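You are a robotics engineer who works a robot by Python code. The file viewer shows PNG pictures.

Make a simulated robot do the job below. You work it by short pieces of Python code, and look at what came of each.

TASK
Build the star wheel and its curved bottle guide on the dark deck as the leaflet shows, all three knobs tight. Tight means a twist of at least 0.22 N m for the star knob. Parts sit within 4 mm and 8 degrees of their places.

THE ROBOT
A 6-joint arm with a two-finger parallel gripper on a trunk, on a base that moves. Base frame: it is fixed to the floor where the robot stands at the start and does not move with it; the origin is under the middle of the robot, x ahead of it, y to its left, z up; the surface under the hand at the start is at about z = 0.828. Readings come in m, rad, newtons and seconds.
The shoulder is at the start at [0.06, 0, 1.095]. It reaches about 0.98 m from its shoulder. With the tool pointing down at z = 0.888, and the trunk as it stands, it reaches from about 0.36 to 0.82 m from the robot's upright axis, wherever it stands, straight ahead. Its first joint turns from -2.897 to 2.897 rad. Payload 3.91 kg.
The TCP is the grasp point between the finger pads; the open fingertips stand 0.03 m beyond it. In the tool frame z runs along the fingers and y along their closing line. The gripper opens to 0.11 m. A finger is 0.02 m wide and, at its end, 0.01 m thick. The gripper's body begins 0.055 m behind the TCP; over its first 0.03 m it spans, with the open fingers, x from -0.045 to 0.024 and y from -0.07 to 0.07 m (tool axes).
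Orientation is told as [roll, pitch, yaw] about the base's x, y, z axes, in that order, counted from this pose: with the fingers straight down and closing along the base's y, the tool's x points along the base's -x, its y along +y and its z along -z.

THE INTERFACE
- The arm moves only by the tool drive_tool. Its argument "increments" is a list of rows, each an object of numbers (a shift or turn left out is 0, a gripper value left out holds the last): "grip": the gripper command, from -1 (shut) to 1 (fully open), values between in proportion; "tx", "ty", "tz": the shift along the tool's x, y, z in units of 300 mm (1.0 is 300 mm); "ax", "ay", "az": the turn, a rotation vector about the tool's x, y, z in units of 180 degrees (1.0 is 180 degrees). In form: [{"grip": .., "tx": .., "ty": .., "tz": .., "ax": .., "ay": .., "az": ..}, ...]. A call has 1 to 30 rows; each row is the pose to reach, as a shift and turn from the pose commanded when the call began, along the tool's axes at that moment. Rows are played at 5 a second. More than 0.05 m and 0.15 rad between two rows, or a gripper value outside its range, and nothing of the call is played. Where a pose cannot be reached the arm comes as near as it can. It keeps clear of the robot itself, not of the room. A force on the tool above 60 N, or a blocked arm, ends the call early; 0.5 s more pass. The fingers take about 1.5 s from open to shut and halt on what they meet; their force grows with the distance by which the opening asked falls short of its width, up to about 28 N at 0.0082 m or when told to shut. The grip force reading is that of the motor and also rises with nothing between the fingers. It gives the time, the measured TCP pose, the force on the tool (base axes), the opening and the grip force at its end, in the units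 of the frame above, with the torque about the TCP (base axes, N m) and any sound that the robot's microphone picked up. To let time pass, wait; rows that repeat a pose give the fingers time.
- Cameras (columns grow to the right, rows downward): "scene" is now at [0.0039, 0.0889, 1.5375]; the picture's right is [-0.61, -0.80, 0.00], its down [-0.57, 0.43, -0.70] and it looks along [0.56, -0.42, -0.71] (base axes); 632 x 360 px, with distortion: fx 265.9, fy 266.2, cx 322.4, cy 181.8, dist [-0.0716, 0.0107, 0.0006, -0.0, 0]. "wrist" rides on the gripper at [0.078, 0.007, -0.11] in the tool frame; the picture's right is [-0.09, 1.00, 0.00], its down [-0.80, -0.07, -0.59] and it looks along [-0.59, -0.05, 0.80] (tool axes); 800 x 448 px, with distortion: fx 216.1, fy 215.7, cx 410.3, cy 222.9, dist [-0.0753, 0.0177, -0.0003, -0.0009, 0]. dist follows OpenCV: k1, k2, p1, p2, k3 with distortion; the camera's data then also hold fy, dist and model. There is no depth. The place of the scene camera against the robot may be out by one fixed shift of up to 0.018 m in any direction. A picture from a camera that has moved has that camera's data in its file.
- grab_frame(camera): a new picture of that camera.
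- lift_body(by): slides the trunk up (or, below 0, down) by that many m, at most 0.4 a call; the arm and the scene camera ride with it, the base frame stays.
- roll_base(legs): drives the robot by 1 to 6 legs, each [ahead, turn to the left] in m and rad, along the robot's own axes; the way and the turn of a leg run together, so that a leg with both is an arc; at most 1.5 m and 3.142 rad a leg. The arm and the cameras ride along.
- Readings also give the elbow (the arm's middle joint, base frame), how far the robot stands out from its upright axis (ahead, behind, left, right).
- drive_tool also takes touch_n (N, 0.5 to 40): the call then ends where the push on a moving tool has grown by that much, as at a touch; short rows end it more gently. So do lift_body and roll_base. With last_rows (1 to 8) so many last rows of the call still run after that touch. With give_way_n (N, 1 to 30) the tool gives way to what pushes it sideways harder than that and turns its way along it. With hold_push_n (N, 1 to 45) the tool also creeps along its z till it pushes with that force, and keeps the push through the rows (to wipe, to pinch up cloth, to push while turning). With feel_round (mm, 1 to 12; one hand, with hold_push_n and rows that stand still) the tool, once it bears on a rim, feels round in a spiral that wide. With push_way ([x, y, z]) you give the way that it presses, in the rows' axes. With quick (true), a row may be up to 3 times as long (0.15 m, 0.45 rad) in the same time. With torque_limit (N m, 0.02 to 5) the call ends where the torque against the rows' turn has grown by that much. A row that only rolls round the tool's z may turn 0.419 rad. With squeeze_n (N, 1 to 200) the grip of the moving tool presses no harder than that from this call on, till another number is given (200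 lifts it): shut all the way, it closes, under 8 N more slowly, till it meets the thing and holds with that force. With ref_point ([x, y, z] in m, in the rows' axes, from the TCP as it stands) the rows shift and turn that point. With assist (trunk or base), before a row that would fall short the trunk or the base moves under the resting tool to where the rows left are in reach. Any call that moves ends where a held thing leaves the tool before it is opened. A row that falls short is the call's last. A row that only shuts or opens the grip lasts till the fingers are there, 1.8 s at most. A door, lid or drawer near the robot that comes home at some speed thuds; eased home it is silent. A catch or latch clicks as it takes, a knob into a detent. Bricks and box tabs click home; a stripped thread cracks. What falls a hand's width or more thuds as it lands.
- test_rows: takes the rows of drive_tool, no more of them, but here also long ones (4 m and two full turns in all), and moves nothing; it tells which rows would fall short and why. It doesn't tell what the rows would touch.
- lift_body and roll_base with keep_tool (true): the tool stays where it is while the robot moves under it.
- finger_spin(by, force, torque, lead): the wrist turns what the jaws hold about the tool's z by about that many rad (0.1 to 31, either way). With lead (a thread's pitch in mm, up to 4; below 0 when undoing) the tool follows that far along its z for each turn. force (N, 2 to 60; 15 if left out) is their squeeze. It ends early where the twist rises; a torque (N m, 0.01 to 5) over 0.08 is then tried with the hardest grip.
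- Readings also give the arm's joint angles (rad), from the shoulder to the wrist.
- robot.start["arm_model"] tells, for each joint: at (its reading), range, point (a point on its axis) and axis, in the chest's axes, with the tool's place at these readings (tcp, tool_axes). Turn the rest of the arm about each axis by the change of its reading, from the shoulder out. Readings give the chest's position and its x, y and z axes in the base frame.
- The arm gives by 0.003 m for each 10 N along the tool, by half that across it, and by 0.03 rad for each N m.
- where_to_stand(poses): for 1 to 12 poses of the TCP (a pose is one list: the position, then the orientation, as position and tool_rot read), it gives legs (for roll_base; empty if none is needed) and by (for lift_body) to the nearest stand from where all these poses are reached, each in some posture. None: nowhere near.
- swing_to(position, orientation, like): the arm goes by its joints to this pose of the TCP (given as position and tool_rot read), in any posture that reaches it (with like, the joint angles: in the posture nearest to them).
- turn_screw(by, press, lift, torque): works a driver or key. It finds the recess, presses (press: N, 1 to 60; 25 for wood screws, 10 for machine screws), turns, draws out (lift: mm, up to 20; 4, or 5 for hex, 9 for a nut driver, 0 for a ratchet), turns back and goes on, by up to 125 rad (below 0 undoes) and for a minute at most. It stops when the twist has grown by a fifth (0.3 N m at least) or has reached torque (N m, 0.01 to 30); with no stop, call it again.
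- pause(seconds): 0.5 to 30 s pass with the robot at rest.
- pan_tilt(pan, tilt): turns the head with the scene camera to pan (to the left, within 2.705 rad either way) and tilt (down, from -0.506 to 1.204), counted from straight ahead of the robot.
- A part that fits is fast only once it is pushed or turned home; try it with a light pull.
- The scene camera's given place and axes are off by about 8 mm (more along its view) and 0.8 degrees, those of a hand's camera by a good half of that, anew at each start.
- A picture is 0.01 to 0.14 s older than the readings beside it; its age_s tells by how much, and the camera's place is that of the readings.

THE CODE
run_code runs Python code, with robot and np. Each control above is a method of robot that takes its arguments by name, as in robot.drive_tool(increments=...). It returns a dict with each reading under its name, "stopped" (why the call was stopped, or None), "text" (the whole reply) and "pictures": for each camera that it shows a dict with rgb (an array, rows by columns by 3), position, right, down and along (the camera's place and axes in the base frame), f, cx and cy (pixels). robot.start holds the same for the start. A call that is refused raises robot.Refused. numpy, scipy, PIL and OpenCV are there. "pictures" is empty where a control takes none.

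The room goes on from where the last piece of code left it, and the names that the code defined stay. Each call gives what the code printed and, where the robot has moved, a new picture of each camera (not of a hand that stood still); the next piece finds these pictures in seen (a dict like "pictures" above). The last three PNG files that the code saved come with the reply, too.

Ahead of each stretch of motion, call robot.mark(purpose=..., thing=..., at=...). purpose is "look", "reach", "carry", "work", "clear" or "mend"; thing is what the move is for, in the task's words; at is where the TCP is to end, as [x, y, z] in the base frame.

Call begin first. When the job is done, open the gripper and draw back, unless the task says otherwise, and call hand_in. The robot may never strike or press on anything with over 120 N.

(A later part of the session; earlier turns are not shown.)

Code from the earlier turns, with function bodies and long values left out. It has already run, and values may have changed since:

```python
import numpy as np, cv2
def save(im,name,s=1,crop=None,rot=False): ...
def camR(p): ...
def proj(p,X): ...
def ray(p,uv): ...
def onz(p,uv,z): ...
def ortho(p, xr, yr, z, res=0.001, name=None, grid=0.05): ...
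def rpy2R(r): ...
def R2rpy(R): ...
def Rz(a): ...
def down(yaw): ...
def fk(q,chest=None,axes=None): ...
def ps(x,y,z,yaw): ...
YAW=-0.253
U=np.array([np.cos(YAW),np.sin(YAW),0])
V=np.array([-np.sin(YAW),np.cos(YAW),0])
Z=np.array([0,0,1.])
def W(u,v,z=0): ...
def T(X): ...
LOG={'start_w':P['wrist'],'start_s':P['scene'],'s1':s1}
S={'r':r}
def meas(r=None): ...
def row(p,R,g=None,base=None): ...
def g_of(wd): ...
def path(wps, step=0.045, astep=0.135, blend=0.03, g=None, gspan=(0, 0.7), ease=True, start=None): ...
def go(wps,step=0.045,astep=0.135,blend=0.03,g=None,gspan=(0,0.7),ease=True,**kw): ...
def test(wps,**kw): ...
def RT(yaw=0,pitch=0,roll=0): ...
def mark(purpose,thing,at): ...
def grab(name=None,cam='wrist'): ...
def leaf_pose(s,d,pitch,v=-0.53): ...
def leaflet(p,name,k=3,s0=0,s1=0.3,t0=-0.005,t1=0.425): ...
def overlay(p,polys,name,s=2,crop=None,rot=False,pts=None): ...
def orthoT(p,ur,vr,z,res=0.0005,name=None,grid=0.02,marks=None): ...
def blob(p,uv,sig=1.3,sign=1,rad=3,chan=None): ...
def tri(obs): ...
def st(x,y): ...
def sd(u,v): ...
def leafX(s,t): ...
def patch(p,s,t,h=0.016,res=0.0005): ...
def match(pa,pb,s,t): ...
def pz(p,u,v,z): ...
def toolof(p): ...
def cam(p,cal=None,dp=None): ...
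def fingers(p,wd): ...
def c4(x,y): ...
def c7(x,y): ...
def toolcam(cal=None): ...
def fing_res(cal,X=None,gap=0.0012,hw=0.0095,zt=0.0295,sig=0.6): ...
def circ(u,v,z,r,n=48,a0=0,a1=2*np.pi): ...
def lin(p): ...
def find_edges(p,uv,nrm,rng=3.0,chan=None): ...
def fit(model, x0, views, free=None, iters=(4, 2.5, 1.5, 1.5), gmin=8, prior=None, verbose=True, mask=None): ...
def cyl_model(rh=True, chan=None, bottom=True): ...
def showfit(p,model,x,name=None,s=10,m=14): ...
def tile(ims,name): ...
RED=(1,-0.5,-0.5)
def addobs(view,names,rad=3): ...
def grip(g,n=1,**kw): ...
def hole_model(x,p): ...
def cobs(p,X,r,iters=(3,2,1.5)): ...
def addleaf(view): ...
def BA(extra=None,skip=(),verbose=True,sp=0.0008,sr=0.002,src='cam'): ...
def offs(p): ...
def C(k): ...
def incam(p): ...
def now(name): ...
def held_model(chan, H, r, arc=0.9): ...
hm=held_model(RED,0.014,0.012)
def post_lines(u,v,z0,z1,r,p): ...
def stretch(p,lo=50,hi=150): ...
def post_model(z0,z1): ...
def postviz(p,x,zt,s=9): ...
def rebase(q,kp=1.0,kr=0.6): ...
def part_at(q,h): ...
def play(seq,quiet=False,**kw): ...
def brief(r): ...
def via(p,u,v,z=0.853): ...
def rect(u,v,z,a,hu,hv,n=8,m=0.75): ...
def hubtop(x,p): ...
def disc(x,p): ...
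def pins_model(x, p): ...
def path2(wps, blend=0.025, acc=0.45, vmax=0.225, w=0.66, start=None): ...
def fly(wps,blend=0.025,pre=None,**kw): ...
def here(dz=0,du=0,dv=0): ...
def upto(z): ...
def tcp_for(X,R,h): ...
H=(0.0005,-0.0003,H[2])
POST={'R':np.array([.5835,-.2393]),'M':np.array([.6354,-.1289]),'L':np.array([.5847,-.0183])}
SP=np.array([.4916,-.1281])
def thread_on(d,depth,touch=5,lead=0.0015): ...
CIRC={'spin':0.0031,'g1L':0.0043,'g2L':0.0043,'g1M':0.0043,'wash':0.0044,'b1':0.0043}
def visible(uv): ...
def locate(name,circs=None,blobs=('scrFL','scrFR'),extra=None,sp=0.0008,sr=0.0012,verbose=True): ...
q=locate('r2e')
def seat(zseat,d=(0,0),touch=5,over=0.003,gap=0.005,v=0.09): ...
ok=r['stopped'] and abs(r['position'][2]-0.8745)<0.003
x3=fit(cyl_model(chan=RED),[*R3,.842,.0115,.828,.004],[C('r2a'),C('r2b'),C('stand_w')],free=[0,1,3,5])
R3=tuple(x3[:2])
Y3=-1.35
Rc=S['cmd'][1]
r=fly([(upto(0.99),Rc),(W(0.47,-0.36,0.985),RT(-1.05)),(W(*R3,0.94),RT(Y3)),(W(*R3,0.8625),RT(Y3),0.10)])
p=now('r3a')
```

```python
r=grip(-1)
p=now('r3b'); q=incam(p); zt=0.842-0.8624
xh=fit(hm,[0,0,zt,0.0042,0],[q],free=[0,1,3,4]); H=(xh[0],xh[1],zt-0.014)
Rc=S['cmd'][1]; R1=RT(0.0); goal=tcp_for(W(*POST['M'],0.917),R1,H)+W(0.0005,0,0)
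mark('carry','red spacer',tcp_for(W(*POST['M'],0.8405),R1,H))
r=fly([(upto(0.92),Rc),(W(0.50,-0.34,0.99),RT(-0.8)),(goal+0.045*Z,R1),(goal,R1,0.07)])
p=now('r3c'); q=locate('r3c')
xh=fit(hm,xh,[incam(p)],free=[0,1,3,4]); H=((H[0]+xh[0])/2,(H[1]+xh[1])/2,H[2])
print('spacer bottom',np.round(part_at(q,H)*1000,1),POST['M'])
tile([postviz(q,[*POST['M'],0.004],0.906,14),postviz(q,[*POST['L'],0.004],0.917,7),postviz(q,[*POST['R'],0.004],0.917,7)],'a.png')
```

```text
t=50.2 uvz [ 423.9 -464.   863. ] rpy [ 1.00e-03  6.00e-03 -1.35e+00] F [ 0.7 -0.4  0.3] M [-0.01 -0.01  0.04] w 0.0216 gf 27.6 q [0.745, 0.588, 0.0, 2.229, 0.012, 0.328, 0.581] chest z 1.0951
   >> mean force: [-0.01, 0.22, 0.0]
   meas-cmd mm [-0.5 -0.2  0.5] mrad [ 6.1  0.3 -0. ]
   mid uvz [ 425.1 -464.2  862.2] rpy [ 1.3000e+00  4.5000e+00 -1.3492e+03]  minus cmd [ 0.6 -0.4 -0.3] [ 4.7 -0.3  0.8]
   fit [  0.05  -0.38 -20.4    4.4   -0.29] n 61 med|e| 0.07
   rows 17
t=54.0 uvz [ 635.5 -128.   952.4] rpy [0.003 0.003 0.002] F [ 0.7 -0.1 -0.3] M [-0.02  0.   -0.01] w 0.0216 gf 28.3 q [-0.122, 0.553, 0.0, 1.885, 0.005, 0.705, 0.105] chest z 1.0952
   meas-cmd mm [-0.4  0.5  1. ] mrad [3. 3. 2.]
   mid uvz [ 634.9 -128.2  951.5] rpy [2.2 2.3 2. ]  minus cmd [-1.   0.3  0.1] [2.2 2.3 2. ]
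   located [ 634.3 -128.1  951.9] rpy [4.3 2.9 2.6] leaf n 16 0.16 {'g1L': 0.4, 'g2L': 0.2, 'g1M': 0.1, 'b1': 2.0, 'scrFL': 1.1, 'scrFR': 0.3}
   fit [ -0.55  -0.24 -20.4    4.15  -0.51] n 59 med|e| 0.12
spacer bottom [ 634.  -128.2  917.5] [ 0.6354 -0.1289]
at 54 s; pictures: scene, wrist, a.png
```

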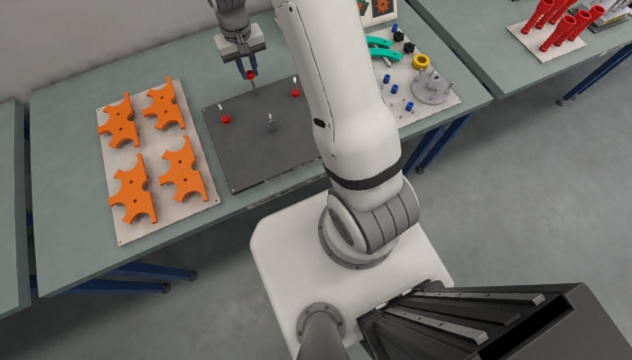

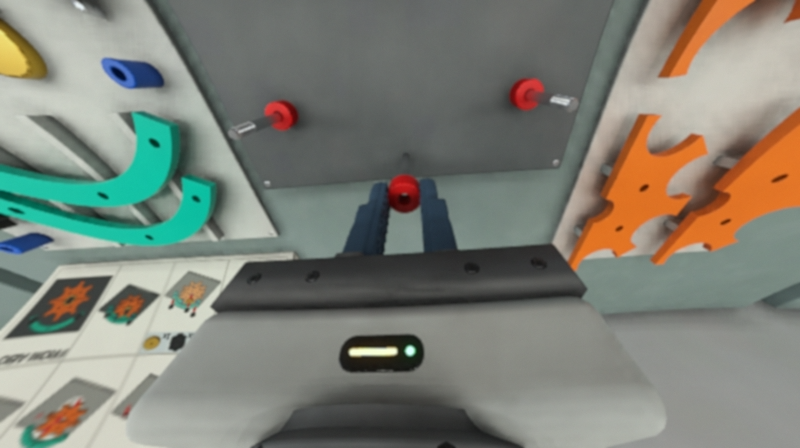

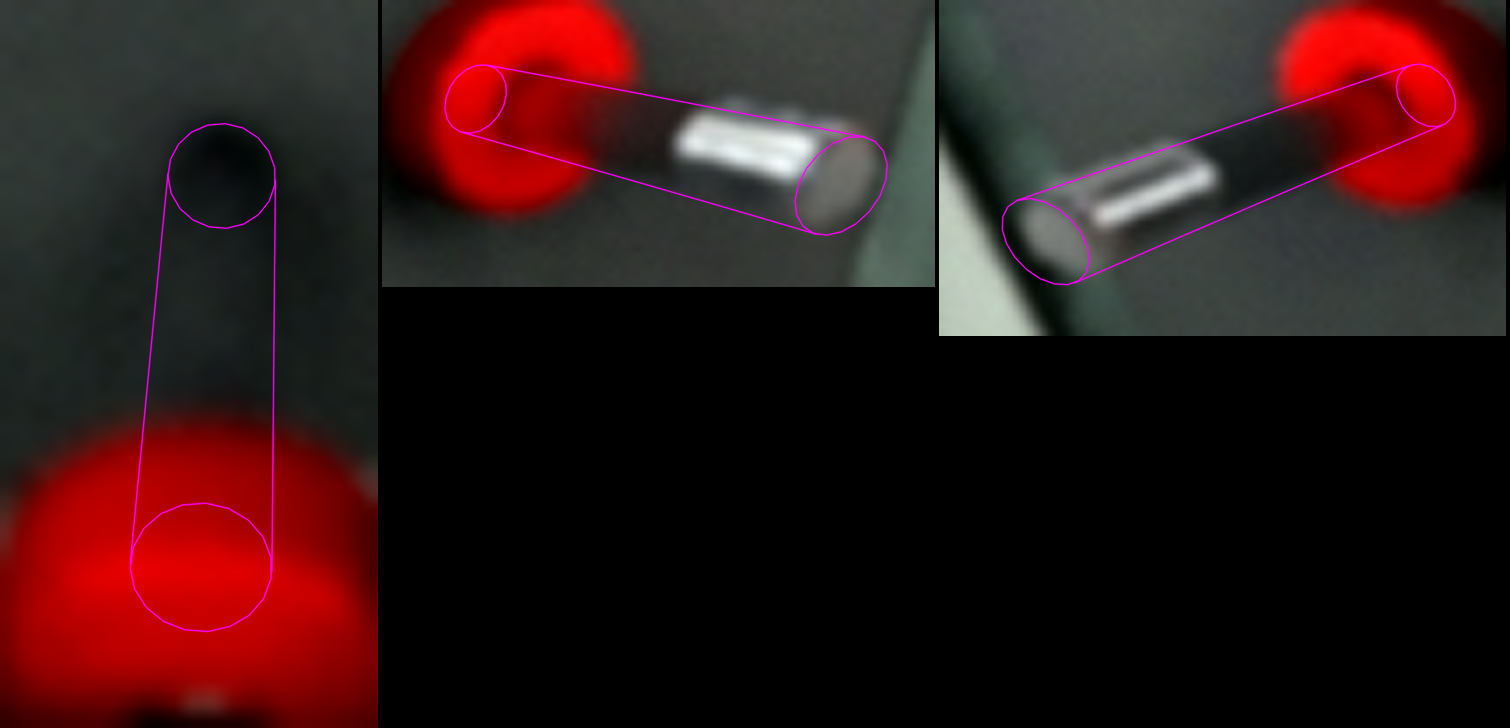

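```python
r=thread_on((0.0012,-0.0006),0.026,touch=10,lead=0.003)
if not r['stopped'] and r['ft_force'][2]<5:
    f=T(r['ft_force']); r=seat(0.875,np.clip(f[:2]*0.0002,-0.0008,0.0008),over=0.0025)
p=now('r3d')
save(p['rgb'],'a.png',8,(350,140,460,260))
```

```text
t=55.6 uvz [ 638.  -127.9  925.8] rpy [0.003 0.003 0.002] F [-1.4  0.1  0.2] M [-0.    0.04  0.03] w 0.0216 gf 28.2 q [-0.12, 0.604, 0.0, 1.887, 0.005, 0.653, 0.103] chest z 1.0951
   meas-cmd mm [1.  1.2 0.4] mrad [3. 3. 2.]
   rows 4
t=57.8 uvz [ 635.4 -127.2  874.2] rpy [0.003 0.001 0.002] F [ 0.3 -0.7  3.6] M [0.   0.03 0.  ] w 0.0216 gf 28.0 q [-0.12, 0.7, 0.0, 1.895, 0.005, 0.548, 0.103] chest z 1.0952
   meas-cmd mm [-1.4  1.9  1.7] mrad [3. 1. 2.]
   mid uvz [ 635.4 -127.9  874.3] rpy [2.7 1.3 0.8]  minus cmd [-1.3  1.2  1.8] [2.7 1.3 0.7]
at 58 s; pictures: scene, wrist, a.png
```

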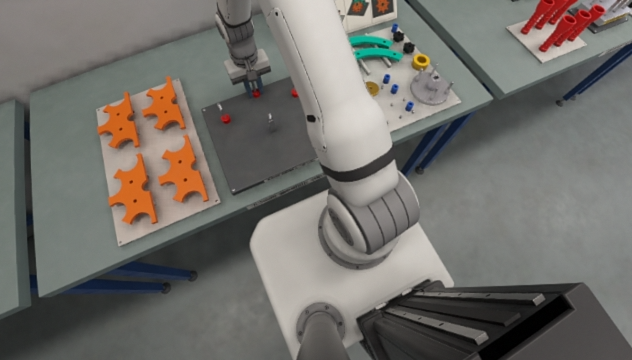

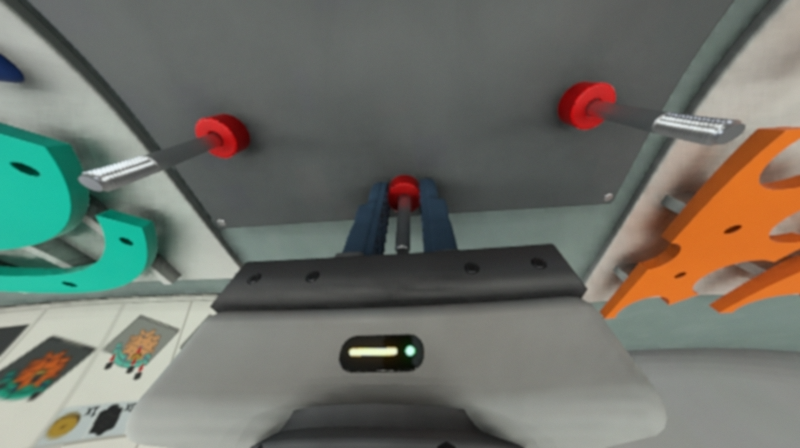

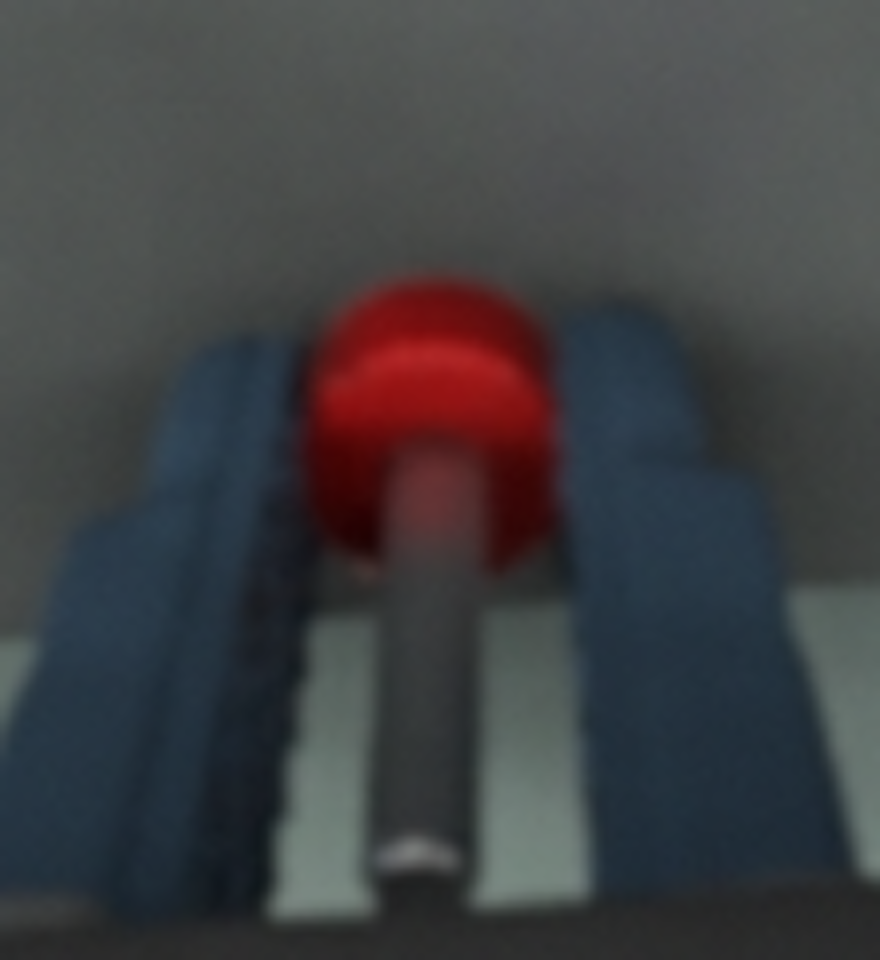

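```python
ims=[]
for k in('r1d','r1e','r2c','r2e'):
    q=C(k); im=orthoT(q,(SP[0]-0.02,SP[0]+0.02),(SP[1]-0.022,SP[1]+0.022),0.894,0.00012,None,grid=0.005); ims.append(im)
tile(ims,'a.png')
save(LOG['r2c']['rgb'],'b.png',12,(180,5,300,65))
save(LOG['r1e']['rgb'],'c.png',12,(510,0,630,55))
```

```text
at 58 s; pictures: a.png, b.png, c.png
```

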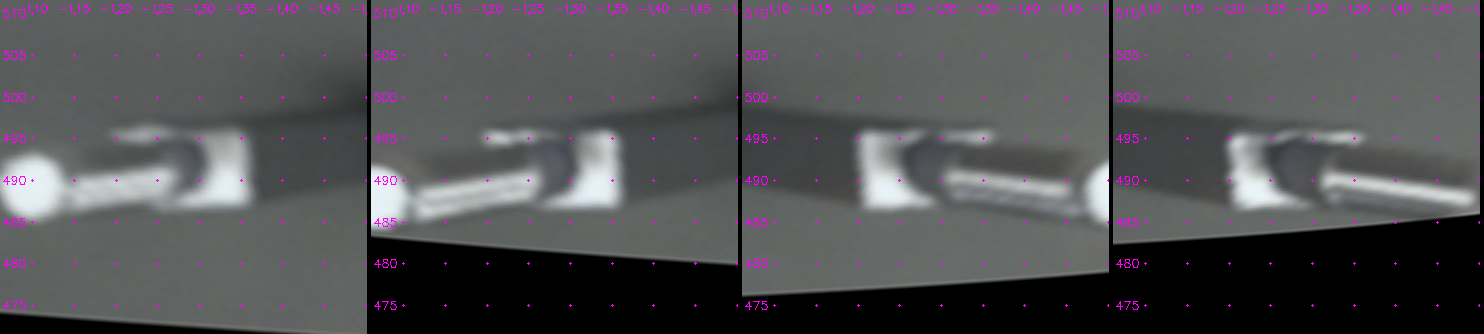

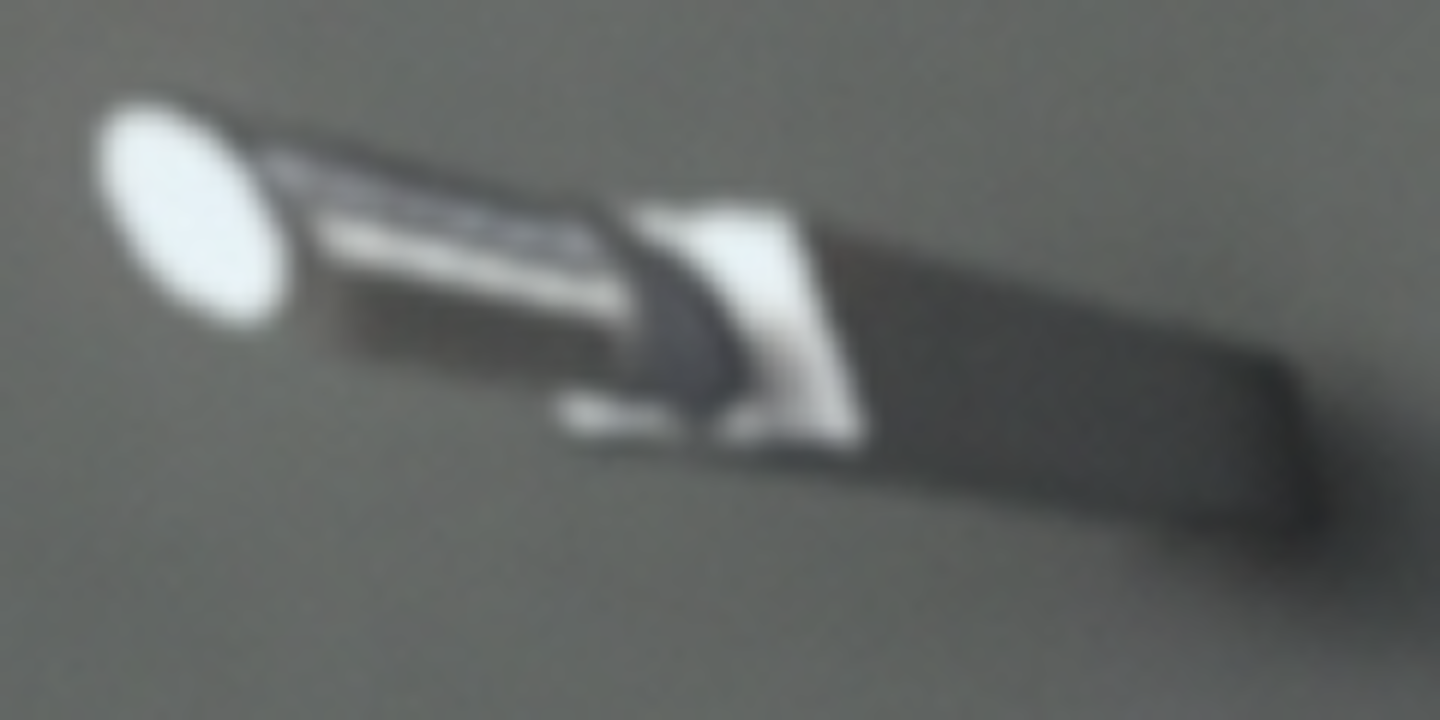

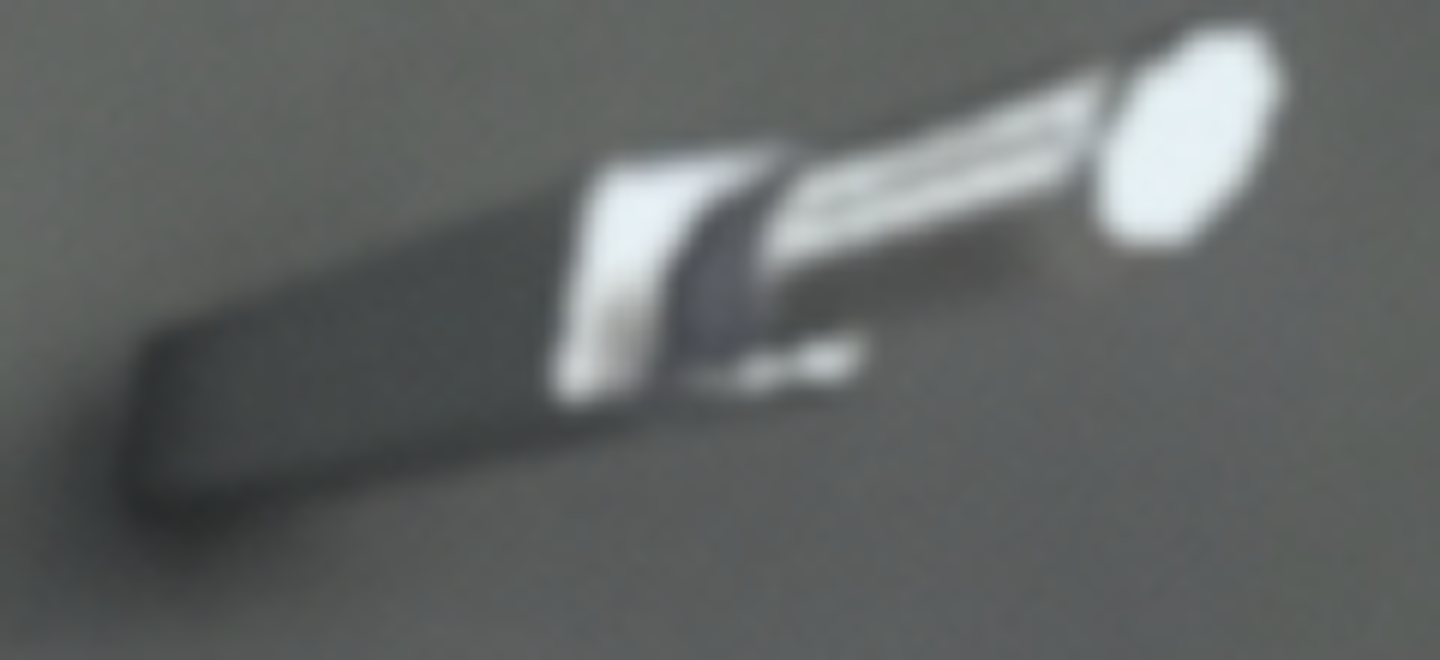

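```python
SP=np.array([.4915,-.1281]); HUB=(0.4308,-0.6358)
mark('clear','red spacer',upto(0.975))
grip(g_of(0.036),quiet=True)
mark('reach','hub',W(*HUB,0.884))
Rc=S['cmd'][1]
r=fly([(upto(0.985),Rc),(W(0.47,-0.54,0.975),RT(0),None,g_of(0.05)),(W(*HUB,0.96),RT(0)),(W(*HUB,0.884),RT(0),0.10)])
p=now('h1')
save(p['rgb'],'a.png',4,(260,70,560,270))
```

```text
rows 21
t=63.0 uvz [ 431.5 -635.5  884.5] rpy [0.003 0.001 0.002] F [-0.5 -0.   0.3] M [-0.   -0.03  0.02] w 0.0506 gf 0.0 q [0.967, 0.735, 0.0, 1.778, 0.002, 0.632, -0.983] chest z 1.0952
   meas-cmd mm [0.7 0.3 0.5] mrad [3. 1. 2.]
   mid uvz [ 431.8 -635.9  883.5] rpy [2.3 0.6 2.3]  minus cmd [ 1.  -0.1 -0.5] [2.3 0.6 2.3]
at 63 s; pictures: scene, wrist, a.png
```

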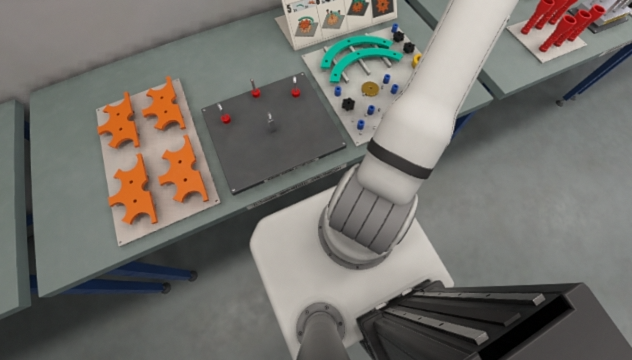

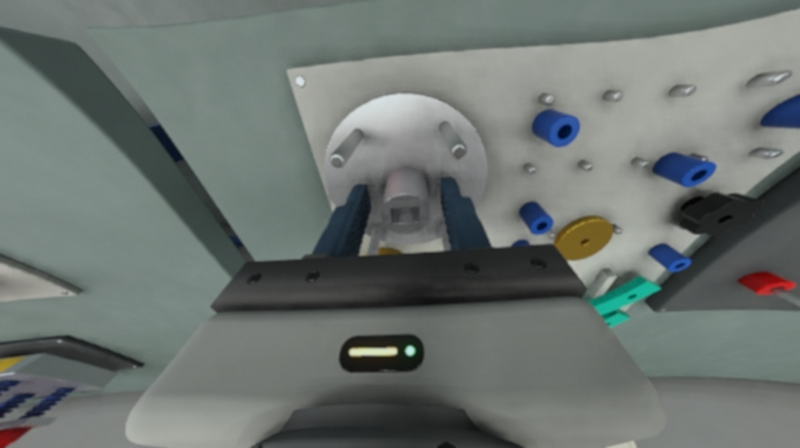

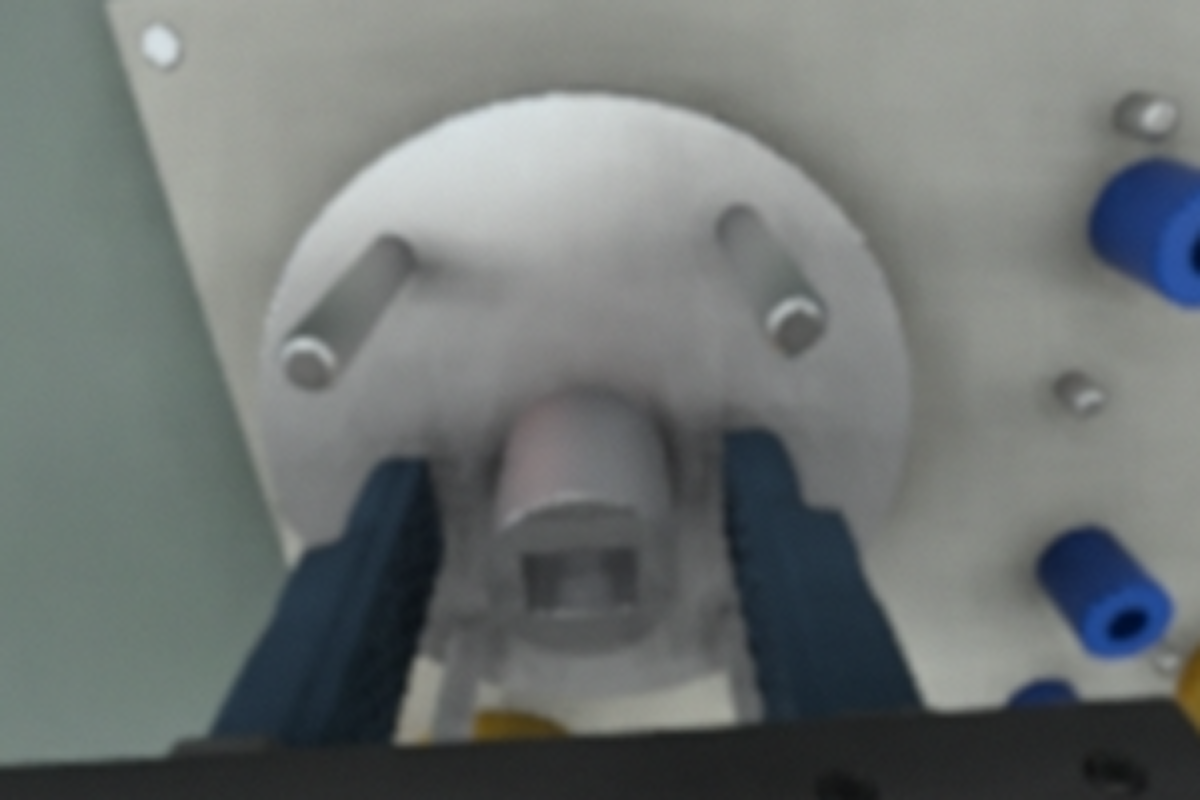

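```python
CIRC.update(b5=0.0043,b2=0.0043,b4=0.0043)
q=locate('h1',circs=dict(b5=.0043,b2=.0043,b4=.0043,wash=.0044,b1=.0043,g1L=.0043),blobs=())
def nomask(p,uv): return np.ones(len(uv),bool)
def pins2(x,p,z0=0.848,z1=0.887):
    out=[]; c,s=np.cos(x[2]),np.sin(x[2])
    for su in((-1,) if p.get('key','')[0]=='h' else (1,-1)):
        for sv in(1,-1):
            out+=[(l,None) for l in post_lines(x[0]+c*su*x[3]-s*sv*x[4],x[1]+s*su*x[3]+c*sv*x[4],z0,z1,x[5],p)]
    return out
xp=fit(pins2,[*HUB,-.0045,.0405,.0294,.004],[C('r1a'),C('r1b'),C('r1c'),q,C('stand_w')],gmin=8,iters=(3,2,1.5))
def hubheld(x,p):
    # u,v,zdisc,yaw,pu,pv,hpin
    out=[(circ(x[0],x[1],x[2],0.062,50,np.pi-1.5,np.pi+1.5),None)]; c,s=np.cos(x[3]),np.sin(x[3])
    for sv in(1,-1):
        u_,v_=x[0]-c*x[4]-s*sv*x[5],x[1]-s*x[4]+c*sv*x[5]
        out+=[(l,None) for l in post_lines(u_,v_,x[2]+0.004,x[2]+0.045,0.0039,p)]
    out+=[(l,None) for l in rect(x[0],x[1],x[2]+0.043,x[3],0.0058,0.0086)]
    return out
x0=[0,0,0.8412-q['tcp'][0][2],0,.0405,.0294]
xa=fit(hubheld,x0,[incam(q)],free=[0,1,2,3],gmin=6)
r=grip(-1)
p=now('h2')
xa=fit(hubheld,xa,[incam(p)],free=[0,1,2,3],gmin=6)
tile([showfit(incam(p),hubheld,xa,s=6)],'a.png')
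```

```text
located [ 431.9 -636.8  883.6] rpy [2.6 0.  3.2] leaf n 0 0.00 {'b5': 0.1, 'b4': 0.1, 'g1L': 0.1}
   fit [ 430.96 -635.68   -7.82   39.89   28.97    3.84] n 462 med|e| 0.17
   fit [ -0.17   1.19 -43.36   7.39  40.5   29.4 ] n 113 med|e| 0.29
t=63.7 uvz [ 430.8 -635.6  885.7] rpy [0.001 0.001 0.002] F [-0.6  0.6  1.7] M [-0.07  0.04 -0.03] w 0.0299 gf 27.6 q [0.967, 0.733, 0.0, 1.778, 0.0, 0.632, -0.983] chest z 1.0952
   >> mean force: [0.02, 0.21, 0.2]
   meas-cmd mm [0.  0.2 1.7] mrad [1. 1. 2.]
   mid uvz [ 430.8 -635.7  885.1] rpy [1.6 1.3 2.7]  minus cmd [0.  0.1 1.1] [1.6 1.3 2.7]
   fit [ 8.000e-02 -1.000e-02 -4.414e+01  7.610e+00  4.050e+01  2.940e+01] n 120 med|e| 0.31
at 64 s; pictures: scene, wrist, a.png
```

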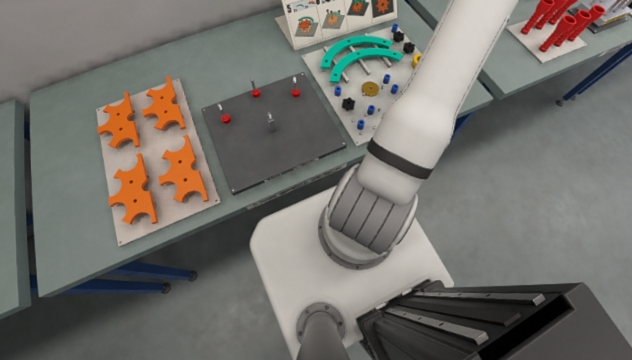

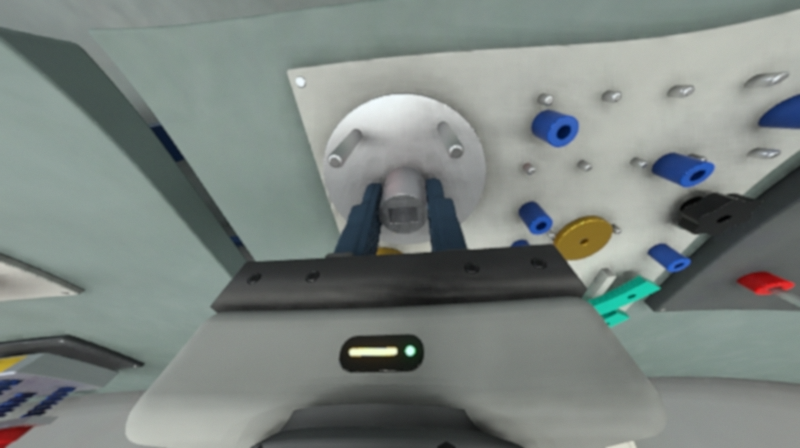

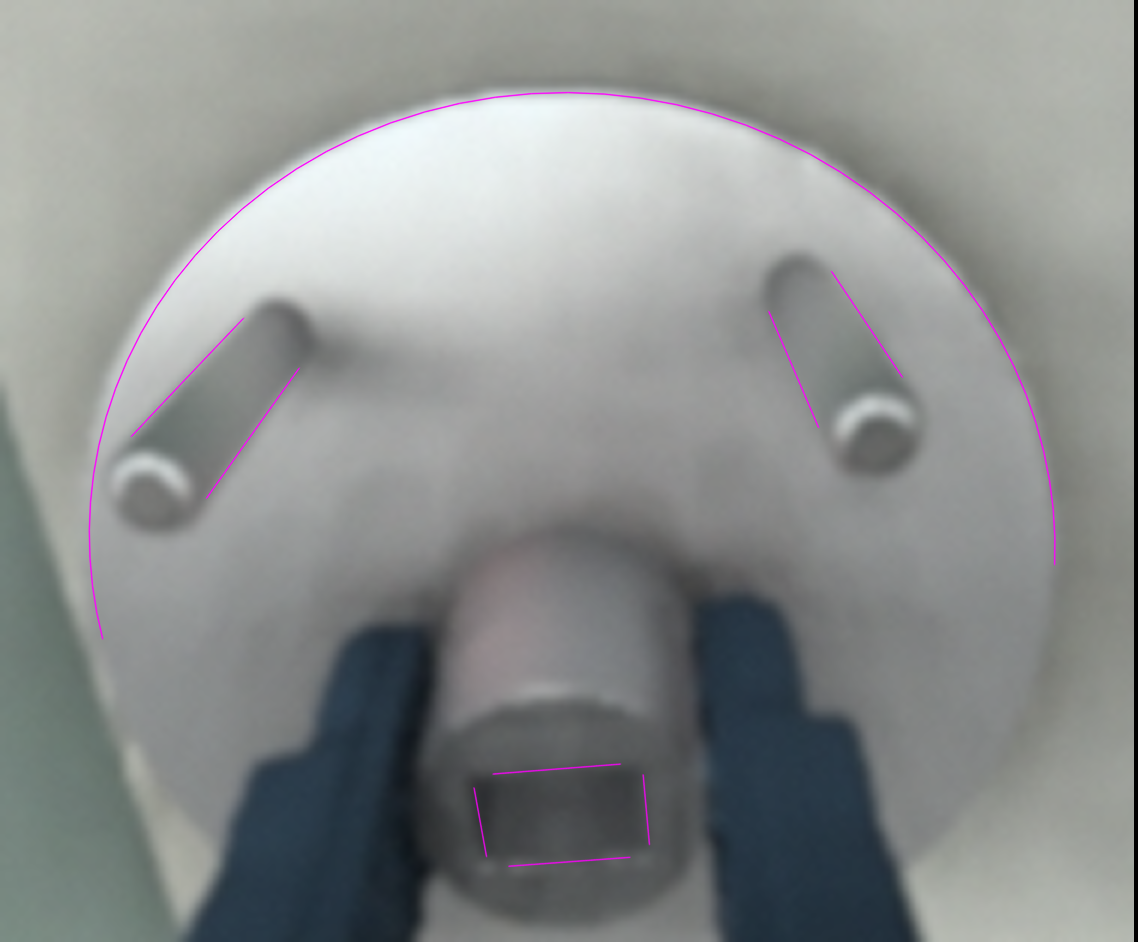

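```python
Rc=S['cmd'][1]; H=(0,0,-0.0572); goal=W(SP[0]+0.0005,SP[1],0.936-H[2])
mark('carry','hub',W(*SP,0.8405-H[2]))
r=fly([(upto(0.925),Rc,0.08),(upto(0.965),Rc),(W(0.47,-0.33,1.025),Rc,0.2),(goal+0.038*Z,Rc,0.2),(goal,Rc,0.06)])
p=now('h3')
CIRC=dict(g1L=.0043,g2L=.0043,g1M=.0043,wash=.0044,b1=.0043,b2=.0043)
q=locate('h3')
xa=fit(hubheld,[*xa[:4],.040,.029],[incam(p)],free=[0,1,2,3],gmin=6)
tile([showfit(incam(p),hubheld,xa,s=6)],'a.png')
print('hub bottom',np.round(part_at(q,(xa[0],xa[1],xa[2]-0.0135))*1000,1),SP)
```

```text
rows 21
t=68.4 uvz [ 489.7 -128.9  994.6] rpy [0.003 0.001 0.002] F [-0.8  0.2 -5.8] M [ 0.02 -0.    0.02] w 0.0299 gf 28.5 q [-0.166, 0.211, 0.0, 2.309, 0.005, 0.621, 0.148] chest z 1.0951
   meas-cmd mm [-2.3 -0.8  1.4] mrad [3. 1. 2.]
   mid uvz [ 490.5 -128.   994.4] rpy [2.7 0.6 2. ]  minus cmd [-1.5  0.1  1.2] [2.7 0.6 2. ]
   located [ 491.2 -128.1  994.1] rpy [3.5 2.4 2.6] leaf n 3 0.06 {'g1L': 0.1, 'g1M': 0.1, 'wash': 0.1, 'b1': 0.2, 'b2': 0.9, 'scrFL': 0.7}
   fit [ -0.43  -0.23 -42.52 -16.44  40.    29.  ] n 129 med|e| 0.14
hub bottom [ 490.7 -128.1  938.1] [ 0.4915 -0.1281]
at 68 s; pictures: scene, wrist, a.png
```

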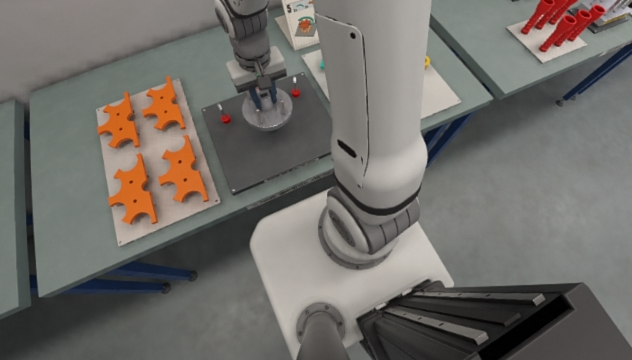

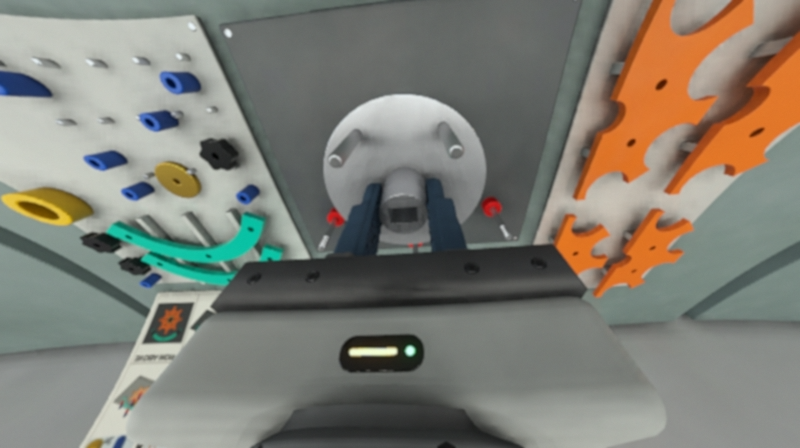

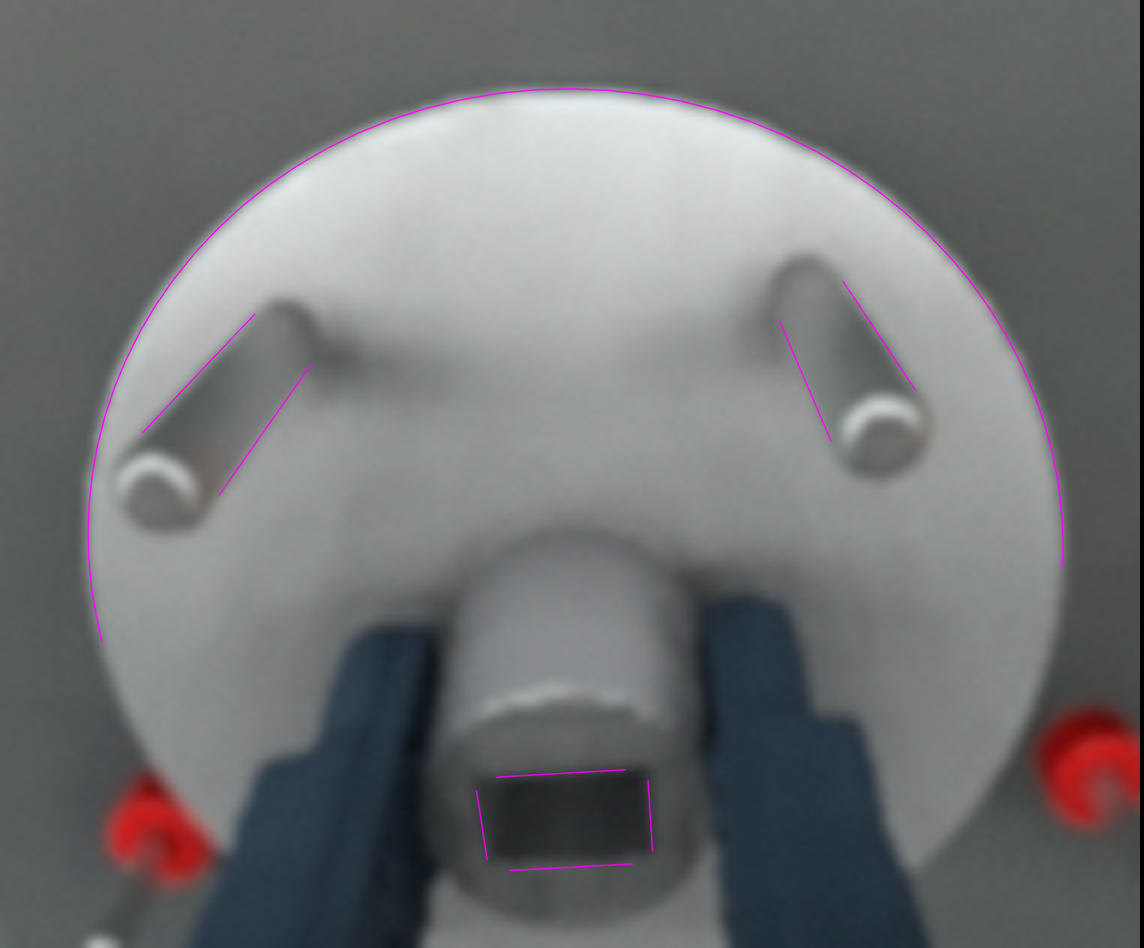

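```python
r=thread_on((0.0005,0.0),0.054,touch=9,lead=0.004)
p=now('h4'); q=locate('h4')
print('hub bottom',np.round(part_at(q,(0,0,-0.0565))*1000,1),SP)
```

```text
t=71.1 uvz [ 492.4 -128.5  939.1] rpy [0.003 0.001 0.002] F [-0.4  0.4 -5.2] M [-0.   -0.03 -0.01] w 0.0299 gf 27.7 q [-0.168, 0.342, 0.0, 2.339, 0.007, 0.463, 0.147] chest z 1.0951
   meas-cmd mm [-0.1 -0.4 -0.1] mrad [3. 1. 2.]
   mid uvz [ 492.1 -127.8  939.1] rpy [3.  0.6 2.7]  minus cmd [-0.4  0.3 -0.1] [3.  0.6 2.7]
   located [ 491.9 -127.5  939.9] rpy [2.4 5.2 2.9] leaf n 3 0.04 {'g1L': 0.3, 'g1M': 0.3, 'wash': 0.7, 'b1': 0.5, 'b2': 1.0}
hub bottom [ 491.6 -127.3  883.4] [ 0.4915 -0.1281]
at 71 s; pictures: scene, wrist
```

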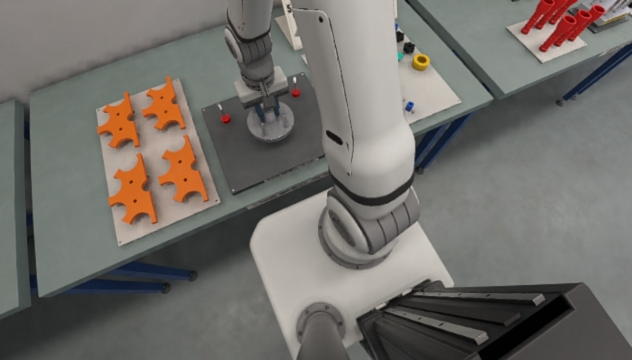

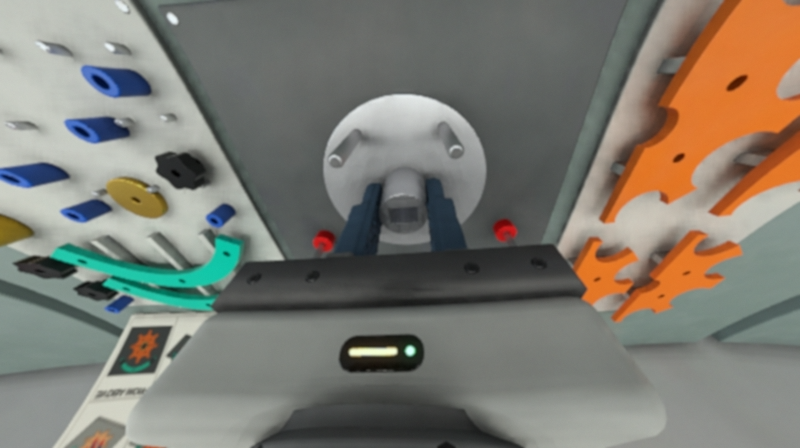

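```python
r=seat(0.8972,(0,0),touch=8,over=0.004,v=0.07)
p=now('h5')
GRN=(-1,0.6,0.4)
def xf(x,pts,z):
    c,s=np.cos(x[2]),np.sin(x[2]); pts=np.asarray(pts,float)
    u=x[0]+c*pts[:,0]-s*pts[:,1]; v=x[1]+s*pts[:,0]+c*pts[:,1]
    return u[:,None]*U+v[:,None]*V+z*Z
def arc2(cu,cv,r,a0,a1,n): a=np.linspace(a0,a1,n); return np.stack([cu+r*np.cos(a),cv+r*np.sin(a)],1)
def guide_model(x,p):
    # x: middle hole u,v, yaw, ztop, R, ri, ro, hole angle, rhole, end angle
    R_=x[4]; out=[(xf(x,arc2(-R_,0,x[6],-x[9]+.03,x[9]-.03,60),x[3]),None),(xf(x,arc2(-R_,0,x[5],x[9]-.03,-x[9]+.03,60),x[3]),None)]
    for a in(-x[7],0,x[7]): out.append((xf(x,arc2(-R_+R_*np.cos(a),R_*np.sin(a),x[8],0,2*np.pi,24),x[3]),None))
    for a in(-x[9],x[9]): out.append((xf(x,[[-R_+rr*np.cos(a),rr*np.sin(a)] for rr in np.linspace(x[5]+.003,x[6]-.003,12)],x[3]),None))
    return out
def greenmask(p,uv):
    im=p['rgb'].astype(np.float32); g=((im[...,1]-im[...,0])>45).astype(np.uint8); g=cv2.dilate(g,np.ones((5,5),np.uint8))
    u=np.clip(np.round(uv).astype(int),0,[799,447]); return g[u[:,1],u[:,0]]>0
vs=[C(k) for k in('r1a','r1d','r1e','r1f','stand_w','r3c')]
g1=fit(guide_model,[.6432,-.4889,-.0045,.8513,.144,.128,.160,np.radians(50),.0045,np.radians(58)],vs,mask=greenmask,gmin=12)
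g2=fit(guide_model,[.708,-.4892,*g1[2:]],vs,free=[0,1,2,3],mask=greenmask,gmin=12)
print(np.degrees(g1[[7,9]]))
q=vs[2]; tile([overlay(q,[l for l,_ in guide_model(g1,q)+guide_model(g2,q)],None,5,(60,140,330,275))],'a.png')
save(LOG['r1c']['rgb'],'b.png',4,(520,10,800,290))
```

```text
rows 4
t=73.8 uvz [ 492.5 -126.8  896. ] rpy [0.001 0.001 0.002] F [-0.5 -0.1 -6.3] M [-0.03  0.01  0.  ] w 0.0299 gf 28.5 q [-0.166, 0.452, 0.0, 2.349, 0.007, 0.342, 0.145] chest z 1.0951
   >> stopped in row 4: the force on the tool changed by as much as was asked; the commanded pose now lies on the row's line, as far along as the tool got
   meas-cmd mm [ 0.   1.3 -0. ] mrad [1. 1. 2.]
   mid uvz [ 492.4 -127.4  896.1] rpy [1.4 0.9 2.3]  minus cmd [-0.1  0.7  0.1] [1.4 0.9 2.3]
   fit [ 643.11 -488.74   -4.83  851.24  144.24  129.05  159.11  868.73    4.13
 1040.18] n 1177 med|e| 0.24
   fit [ 707.7  -489.12   -4.73  851.12  144.24  129.05  159.11  868.73    4.13
 1040.18] n 1164 med|e| 0.23
[49.77475382 59.59764356]
at 74 s; pictures: scene, wrist, a.png, b.png
```

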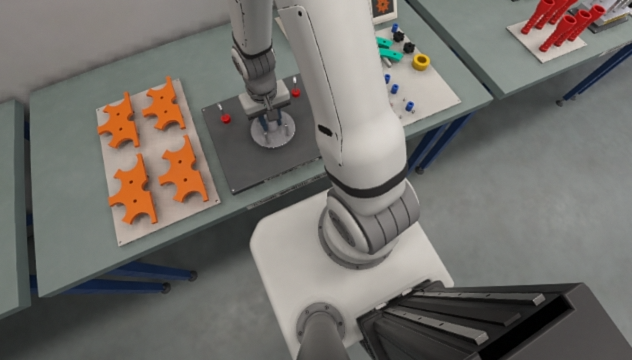

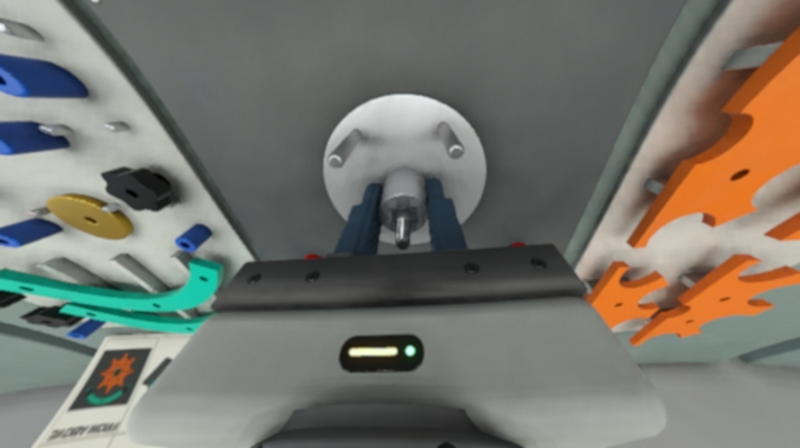

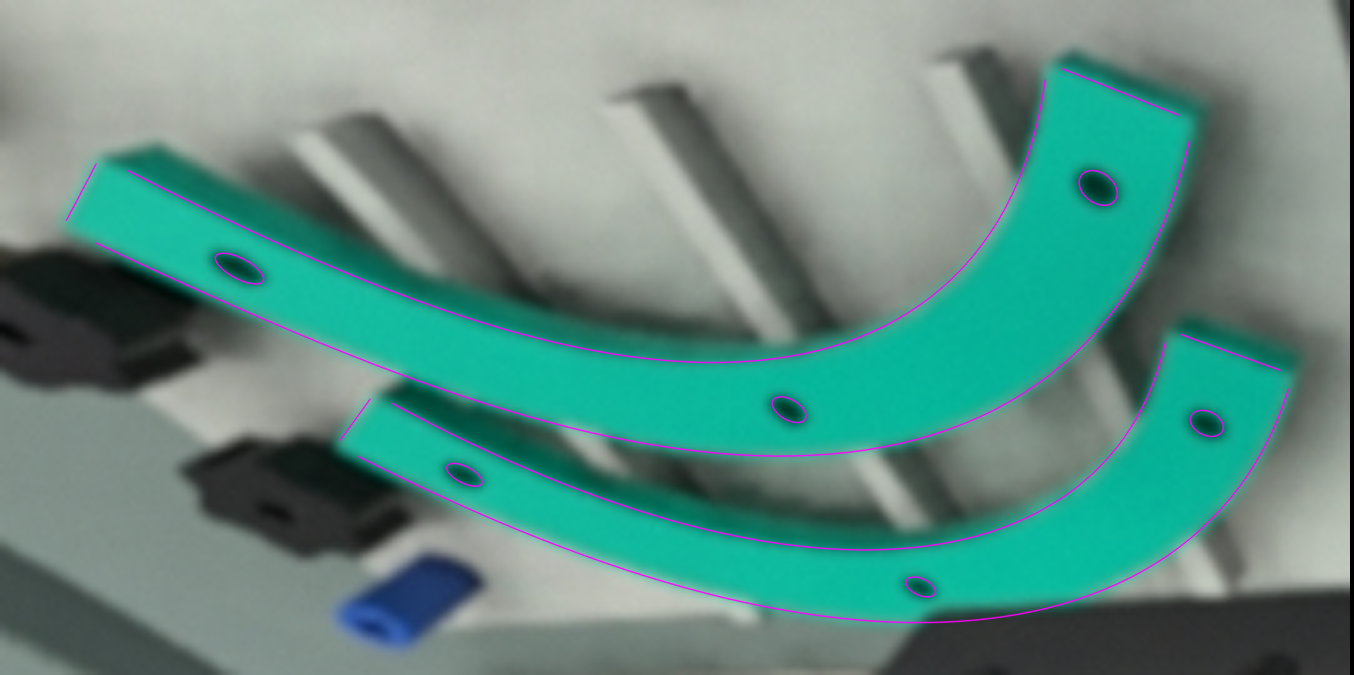

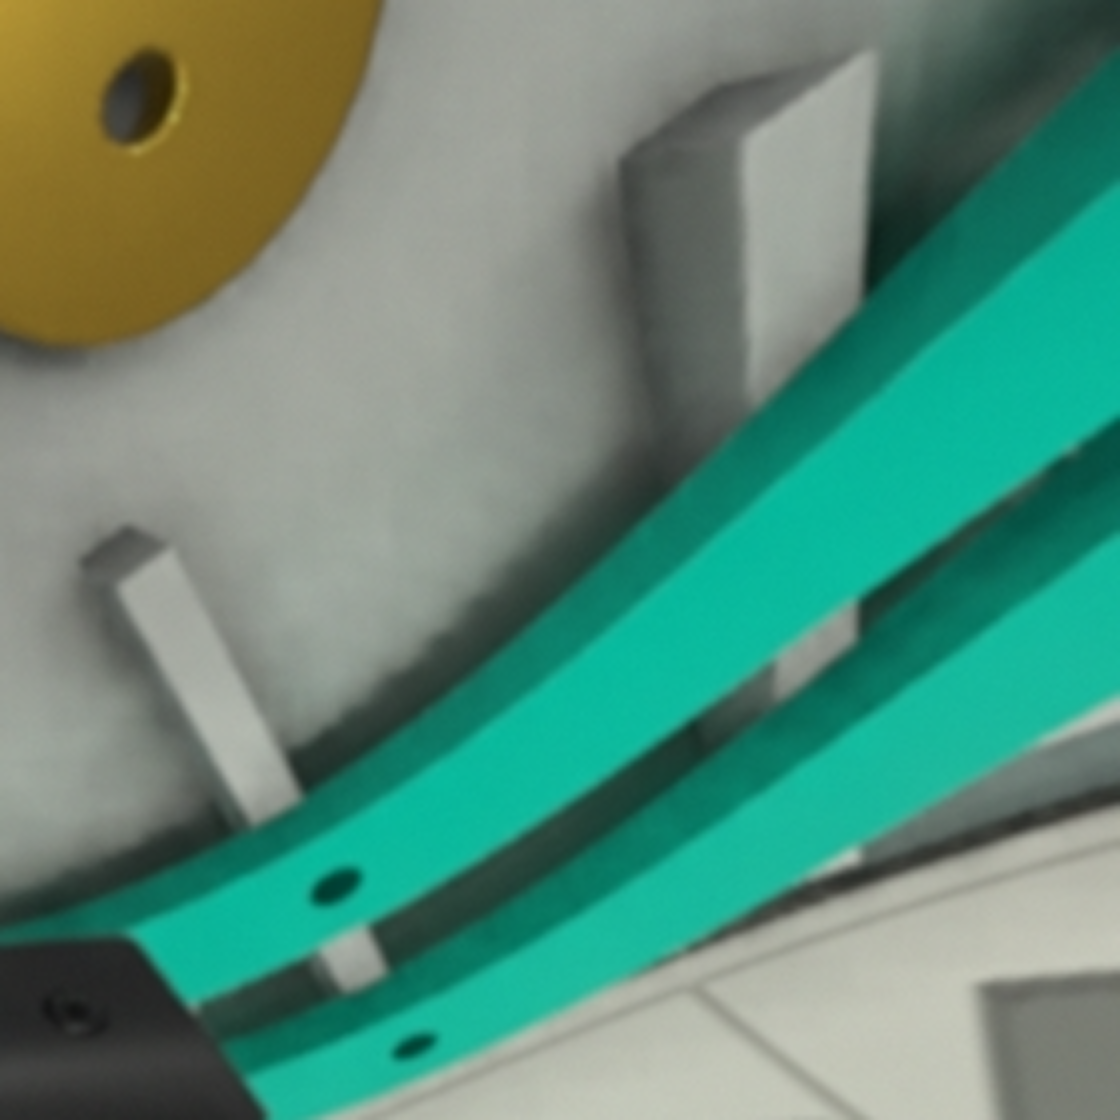

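```python
GA=np.radians(11); GP=np.array([-0.144+0.144*np.cos(GA),0.144*np.sin(GA)])
def guide_grip(g,z): return xf(g,[GP],z)[0],RT(g[2]+GA-np.pi/2)
mark('clear','hub',upto(0.975))
grip(g_of(0.044),quiet=True)
G,RG=guide_grip(g1,0.866)
mark('reach','curved bottle guide',G)
Rc=S['cmd'][1]
r=fly([(upto(0.99),Rc),(W(0.60,-0.37,0.985),RT(-1.05)),(G+0.07*Z,RG),(G,RG,0.10)])
p=now('g1a')
GS=[.144,.129,.159,np.radians(50),.0043,np.radians(59.6)]
def body_mask(p,uv):
    im=p['rgb'].astype(np.float32); 
    fing=((im[...,2]-im[...,0])>12)&(im.mean(2)<85)&((im[...,2]-im[...,1])>3)
    fing=cv2.dilate(fing.astype(np.uint8),np.ones((7,7),np.uint8)); u=np.clip(np.round(uv).astype(int),0,[799,447])
    return (fing[u[:,1],u[:,0]]==0)&np.array([visible(x) for x in uv])
gm=lambda p,uv: greenmask(p,uv)&body_mask(p,uv)
def to_hand(q,x):
    tp,R=q['tcp']; h=T(RT(0)@R.T@(W(x[0],x[1],x[3])-tp)); return np.array([h[0],h[1],x[2]-R2rpy(Rz(-YAW)@R)[2],h[2]])
gh=fit(guide_model,[*to_hand(p,g1),*GS],[incam(p)],free=[0,1,2,3],mask=gm,gmin=12); print(np.round(to_hand(p,g1)*1000,1))
q=incam(p); tile([overlay(q,[l for l,_ in guide_model(gh,q)],None,4,(230,0,560,260))],'a.png')
```

```text
rows 18
t=78.5 uvz [ 641.5 -460.8  865.5] rpy [-0.004  0.003 -1.383] F [ 0.7 -0.  -0.7] M [ 0.02 -0.    0.01] w 0.0439 gf 0.0 q [0.483, 0.833, 0.0, 1.628, 0.002, 0.684, 0.885] chest z 1.0952
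   meas-cmd mm [ 0.9  0.4 -0.5] mrad [2.2 4.5 0.6]
   mid uvz [ 642.3 -461.4  866.2] rpy [   -3.9     2.5 -1382.6]  minus cmd [ 1.7 -0.1  0.2] [1.7 4.3 1. ]
   fit [  26.68   -2.34 1375.02  -14.5   144.    129.    159.    872.66    4.3
 1040.22] n 100 med|e| 0.20
[  27.1   -4.3 1377.8  -14.9]
at 79 s; pictures: scene, wrist, a.png
```

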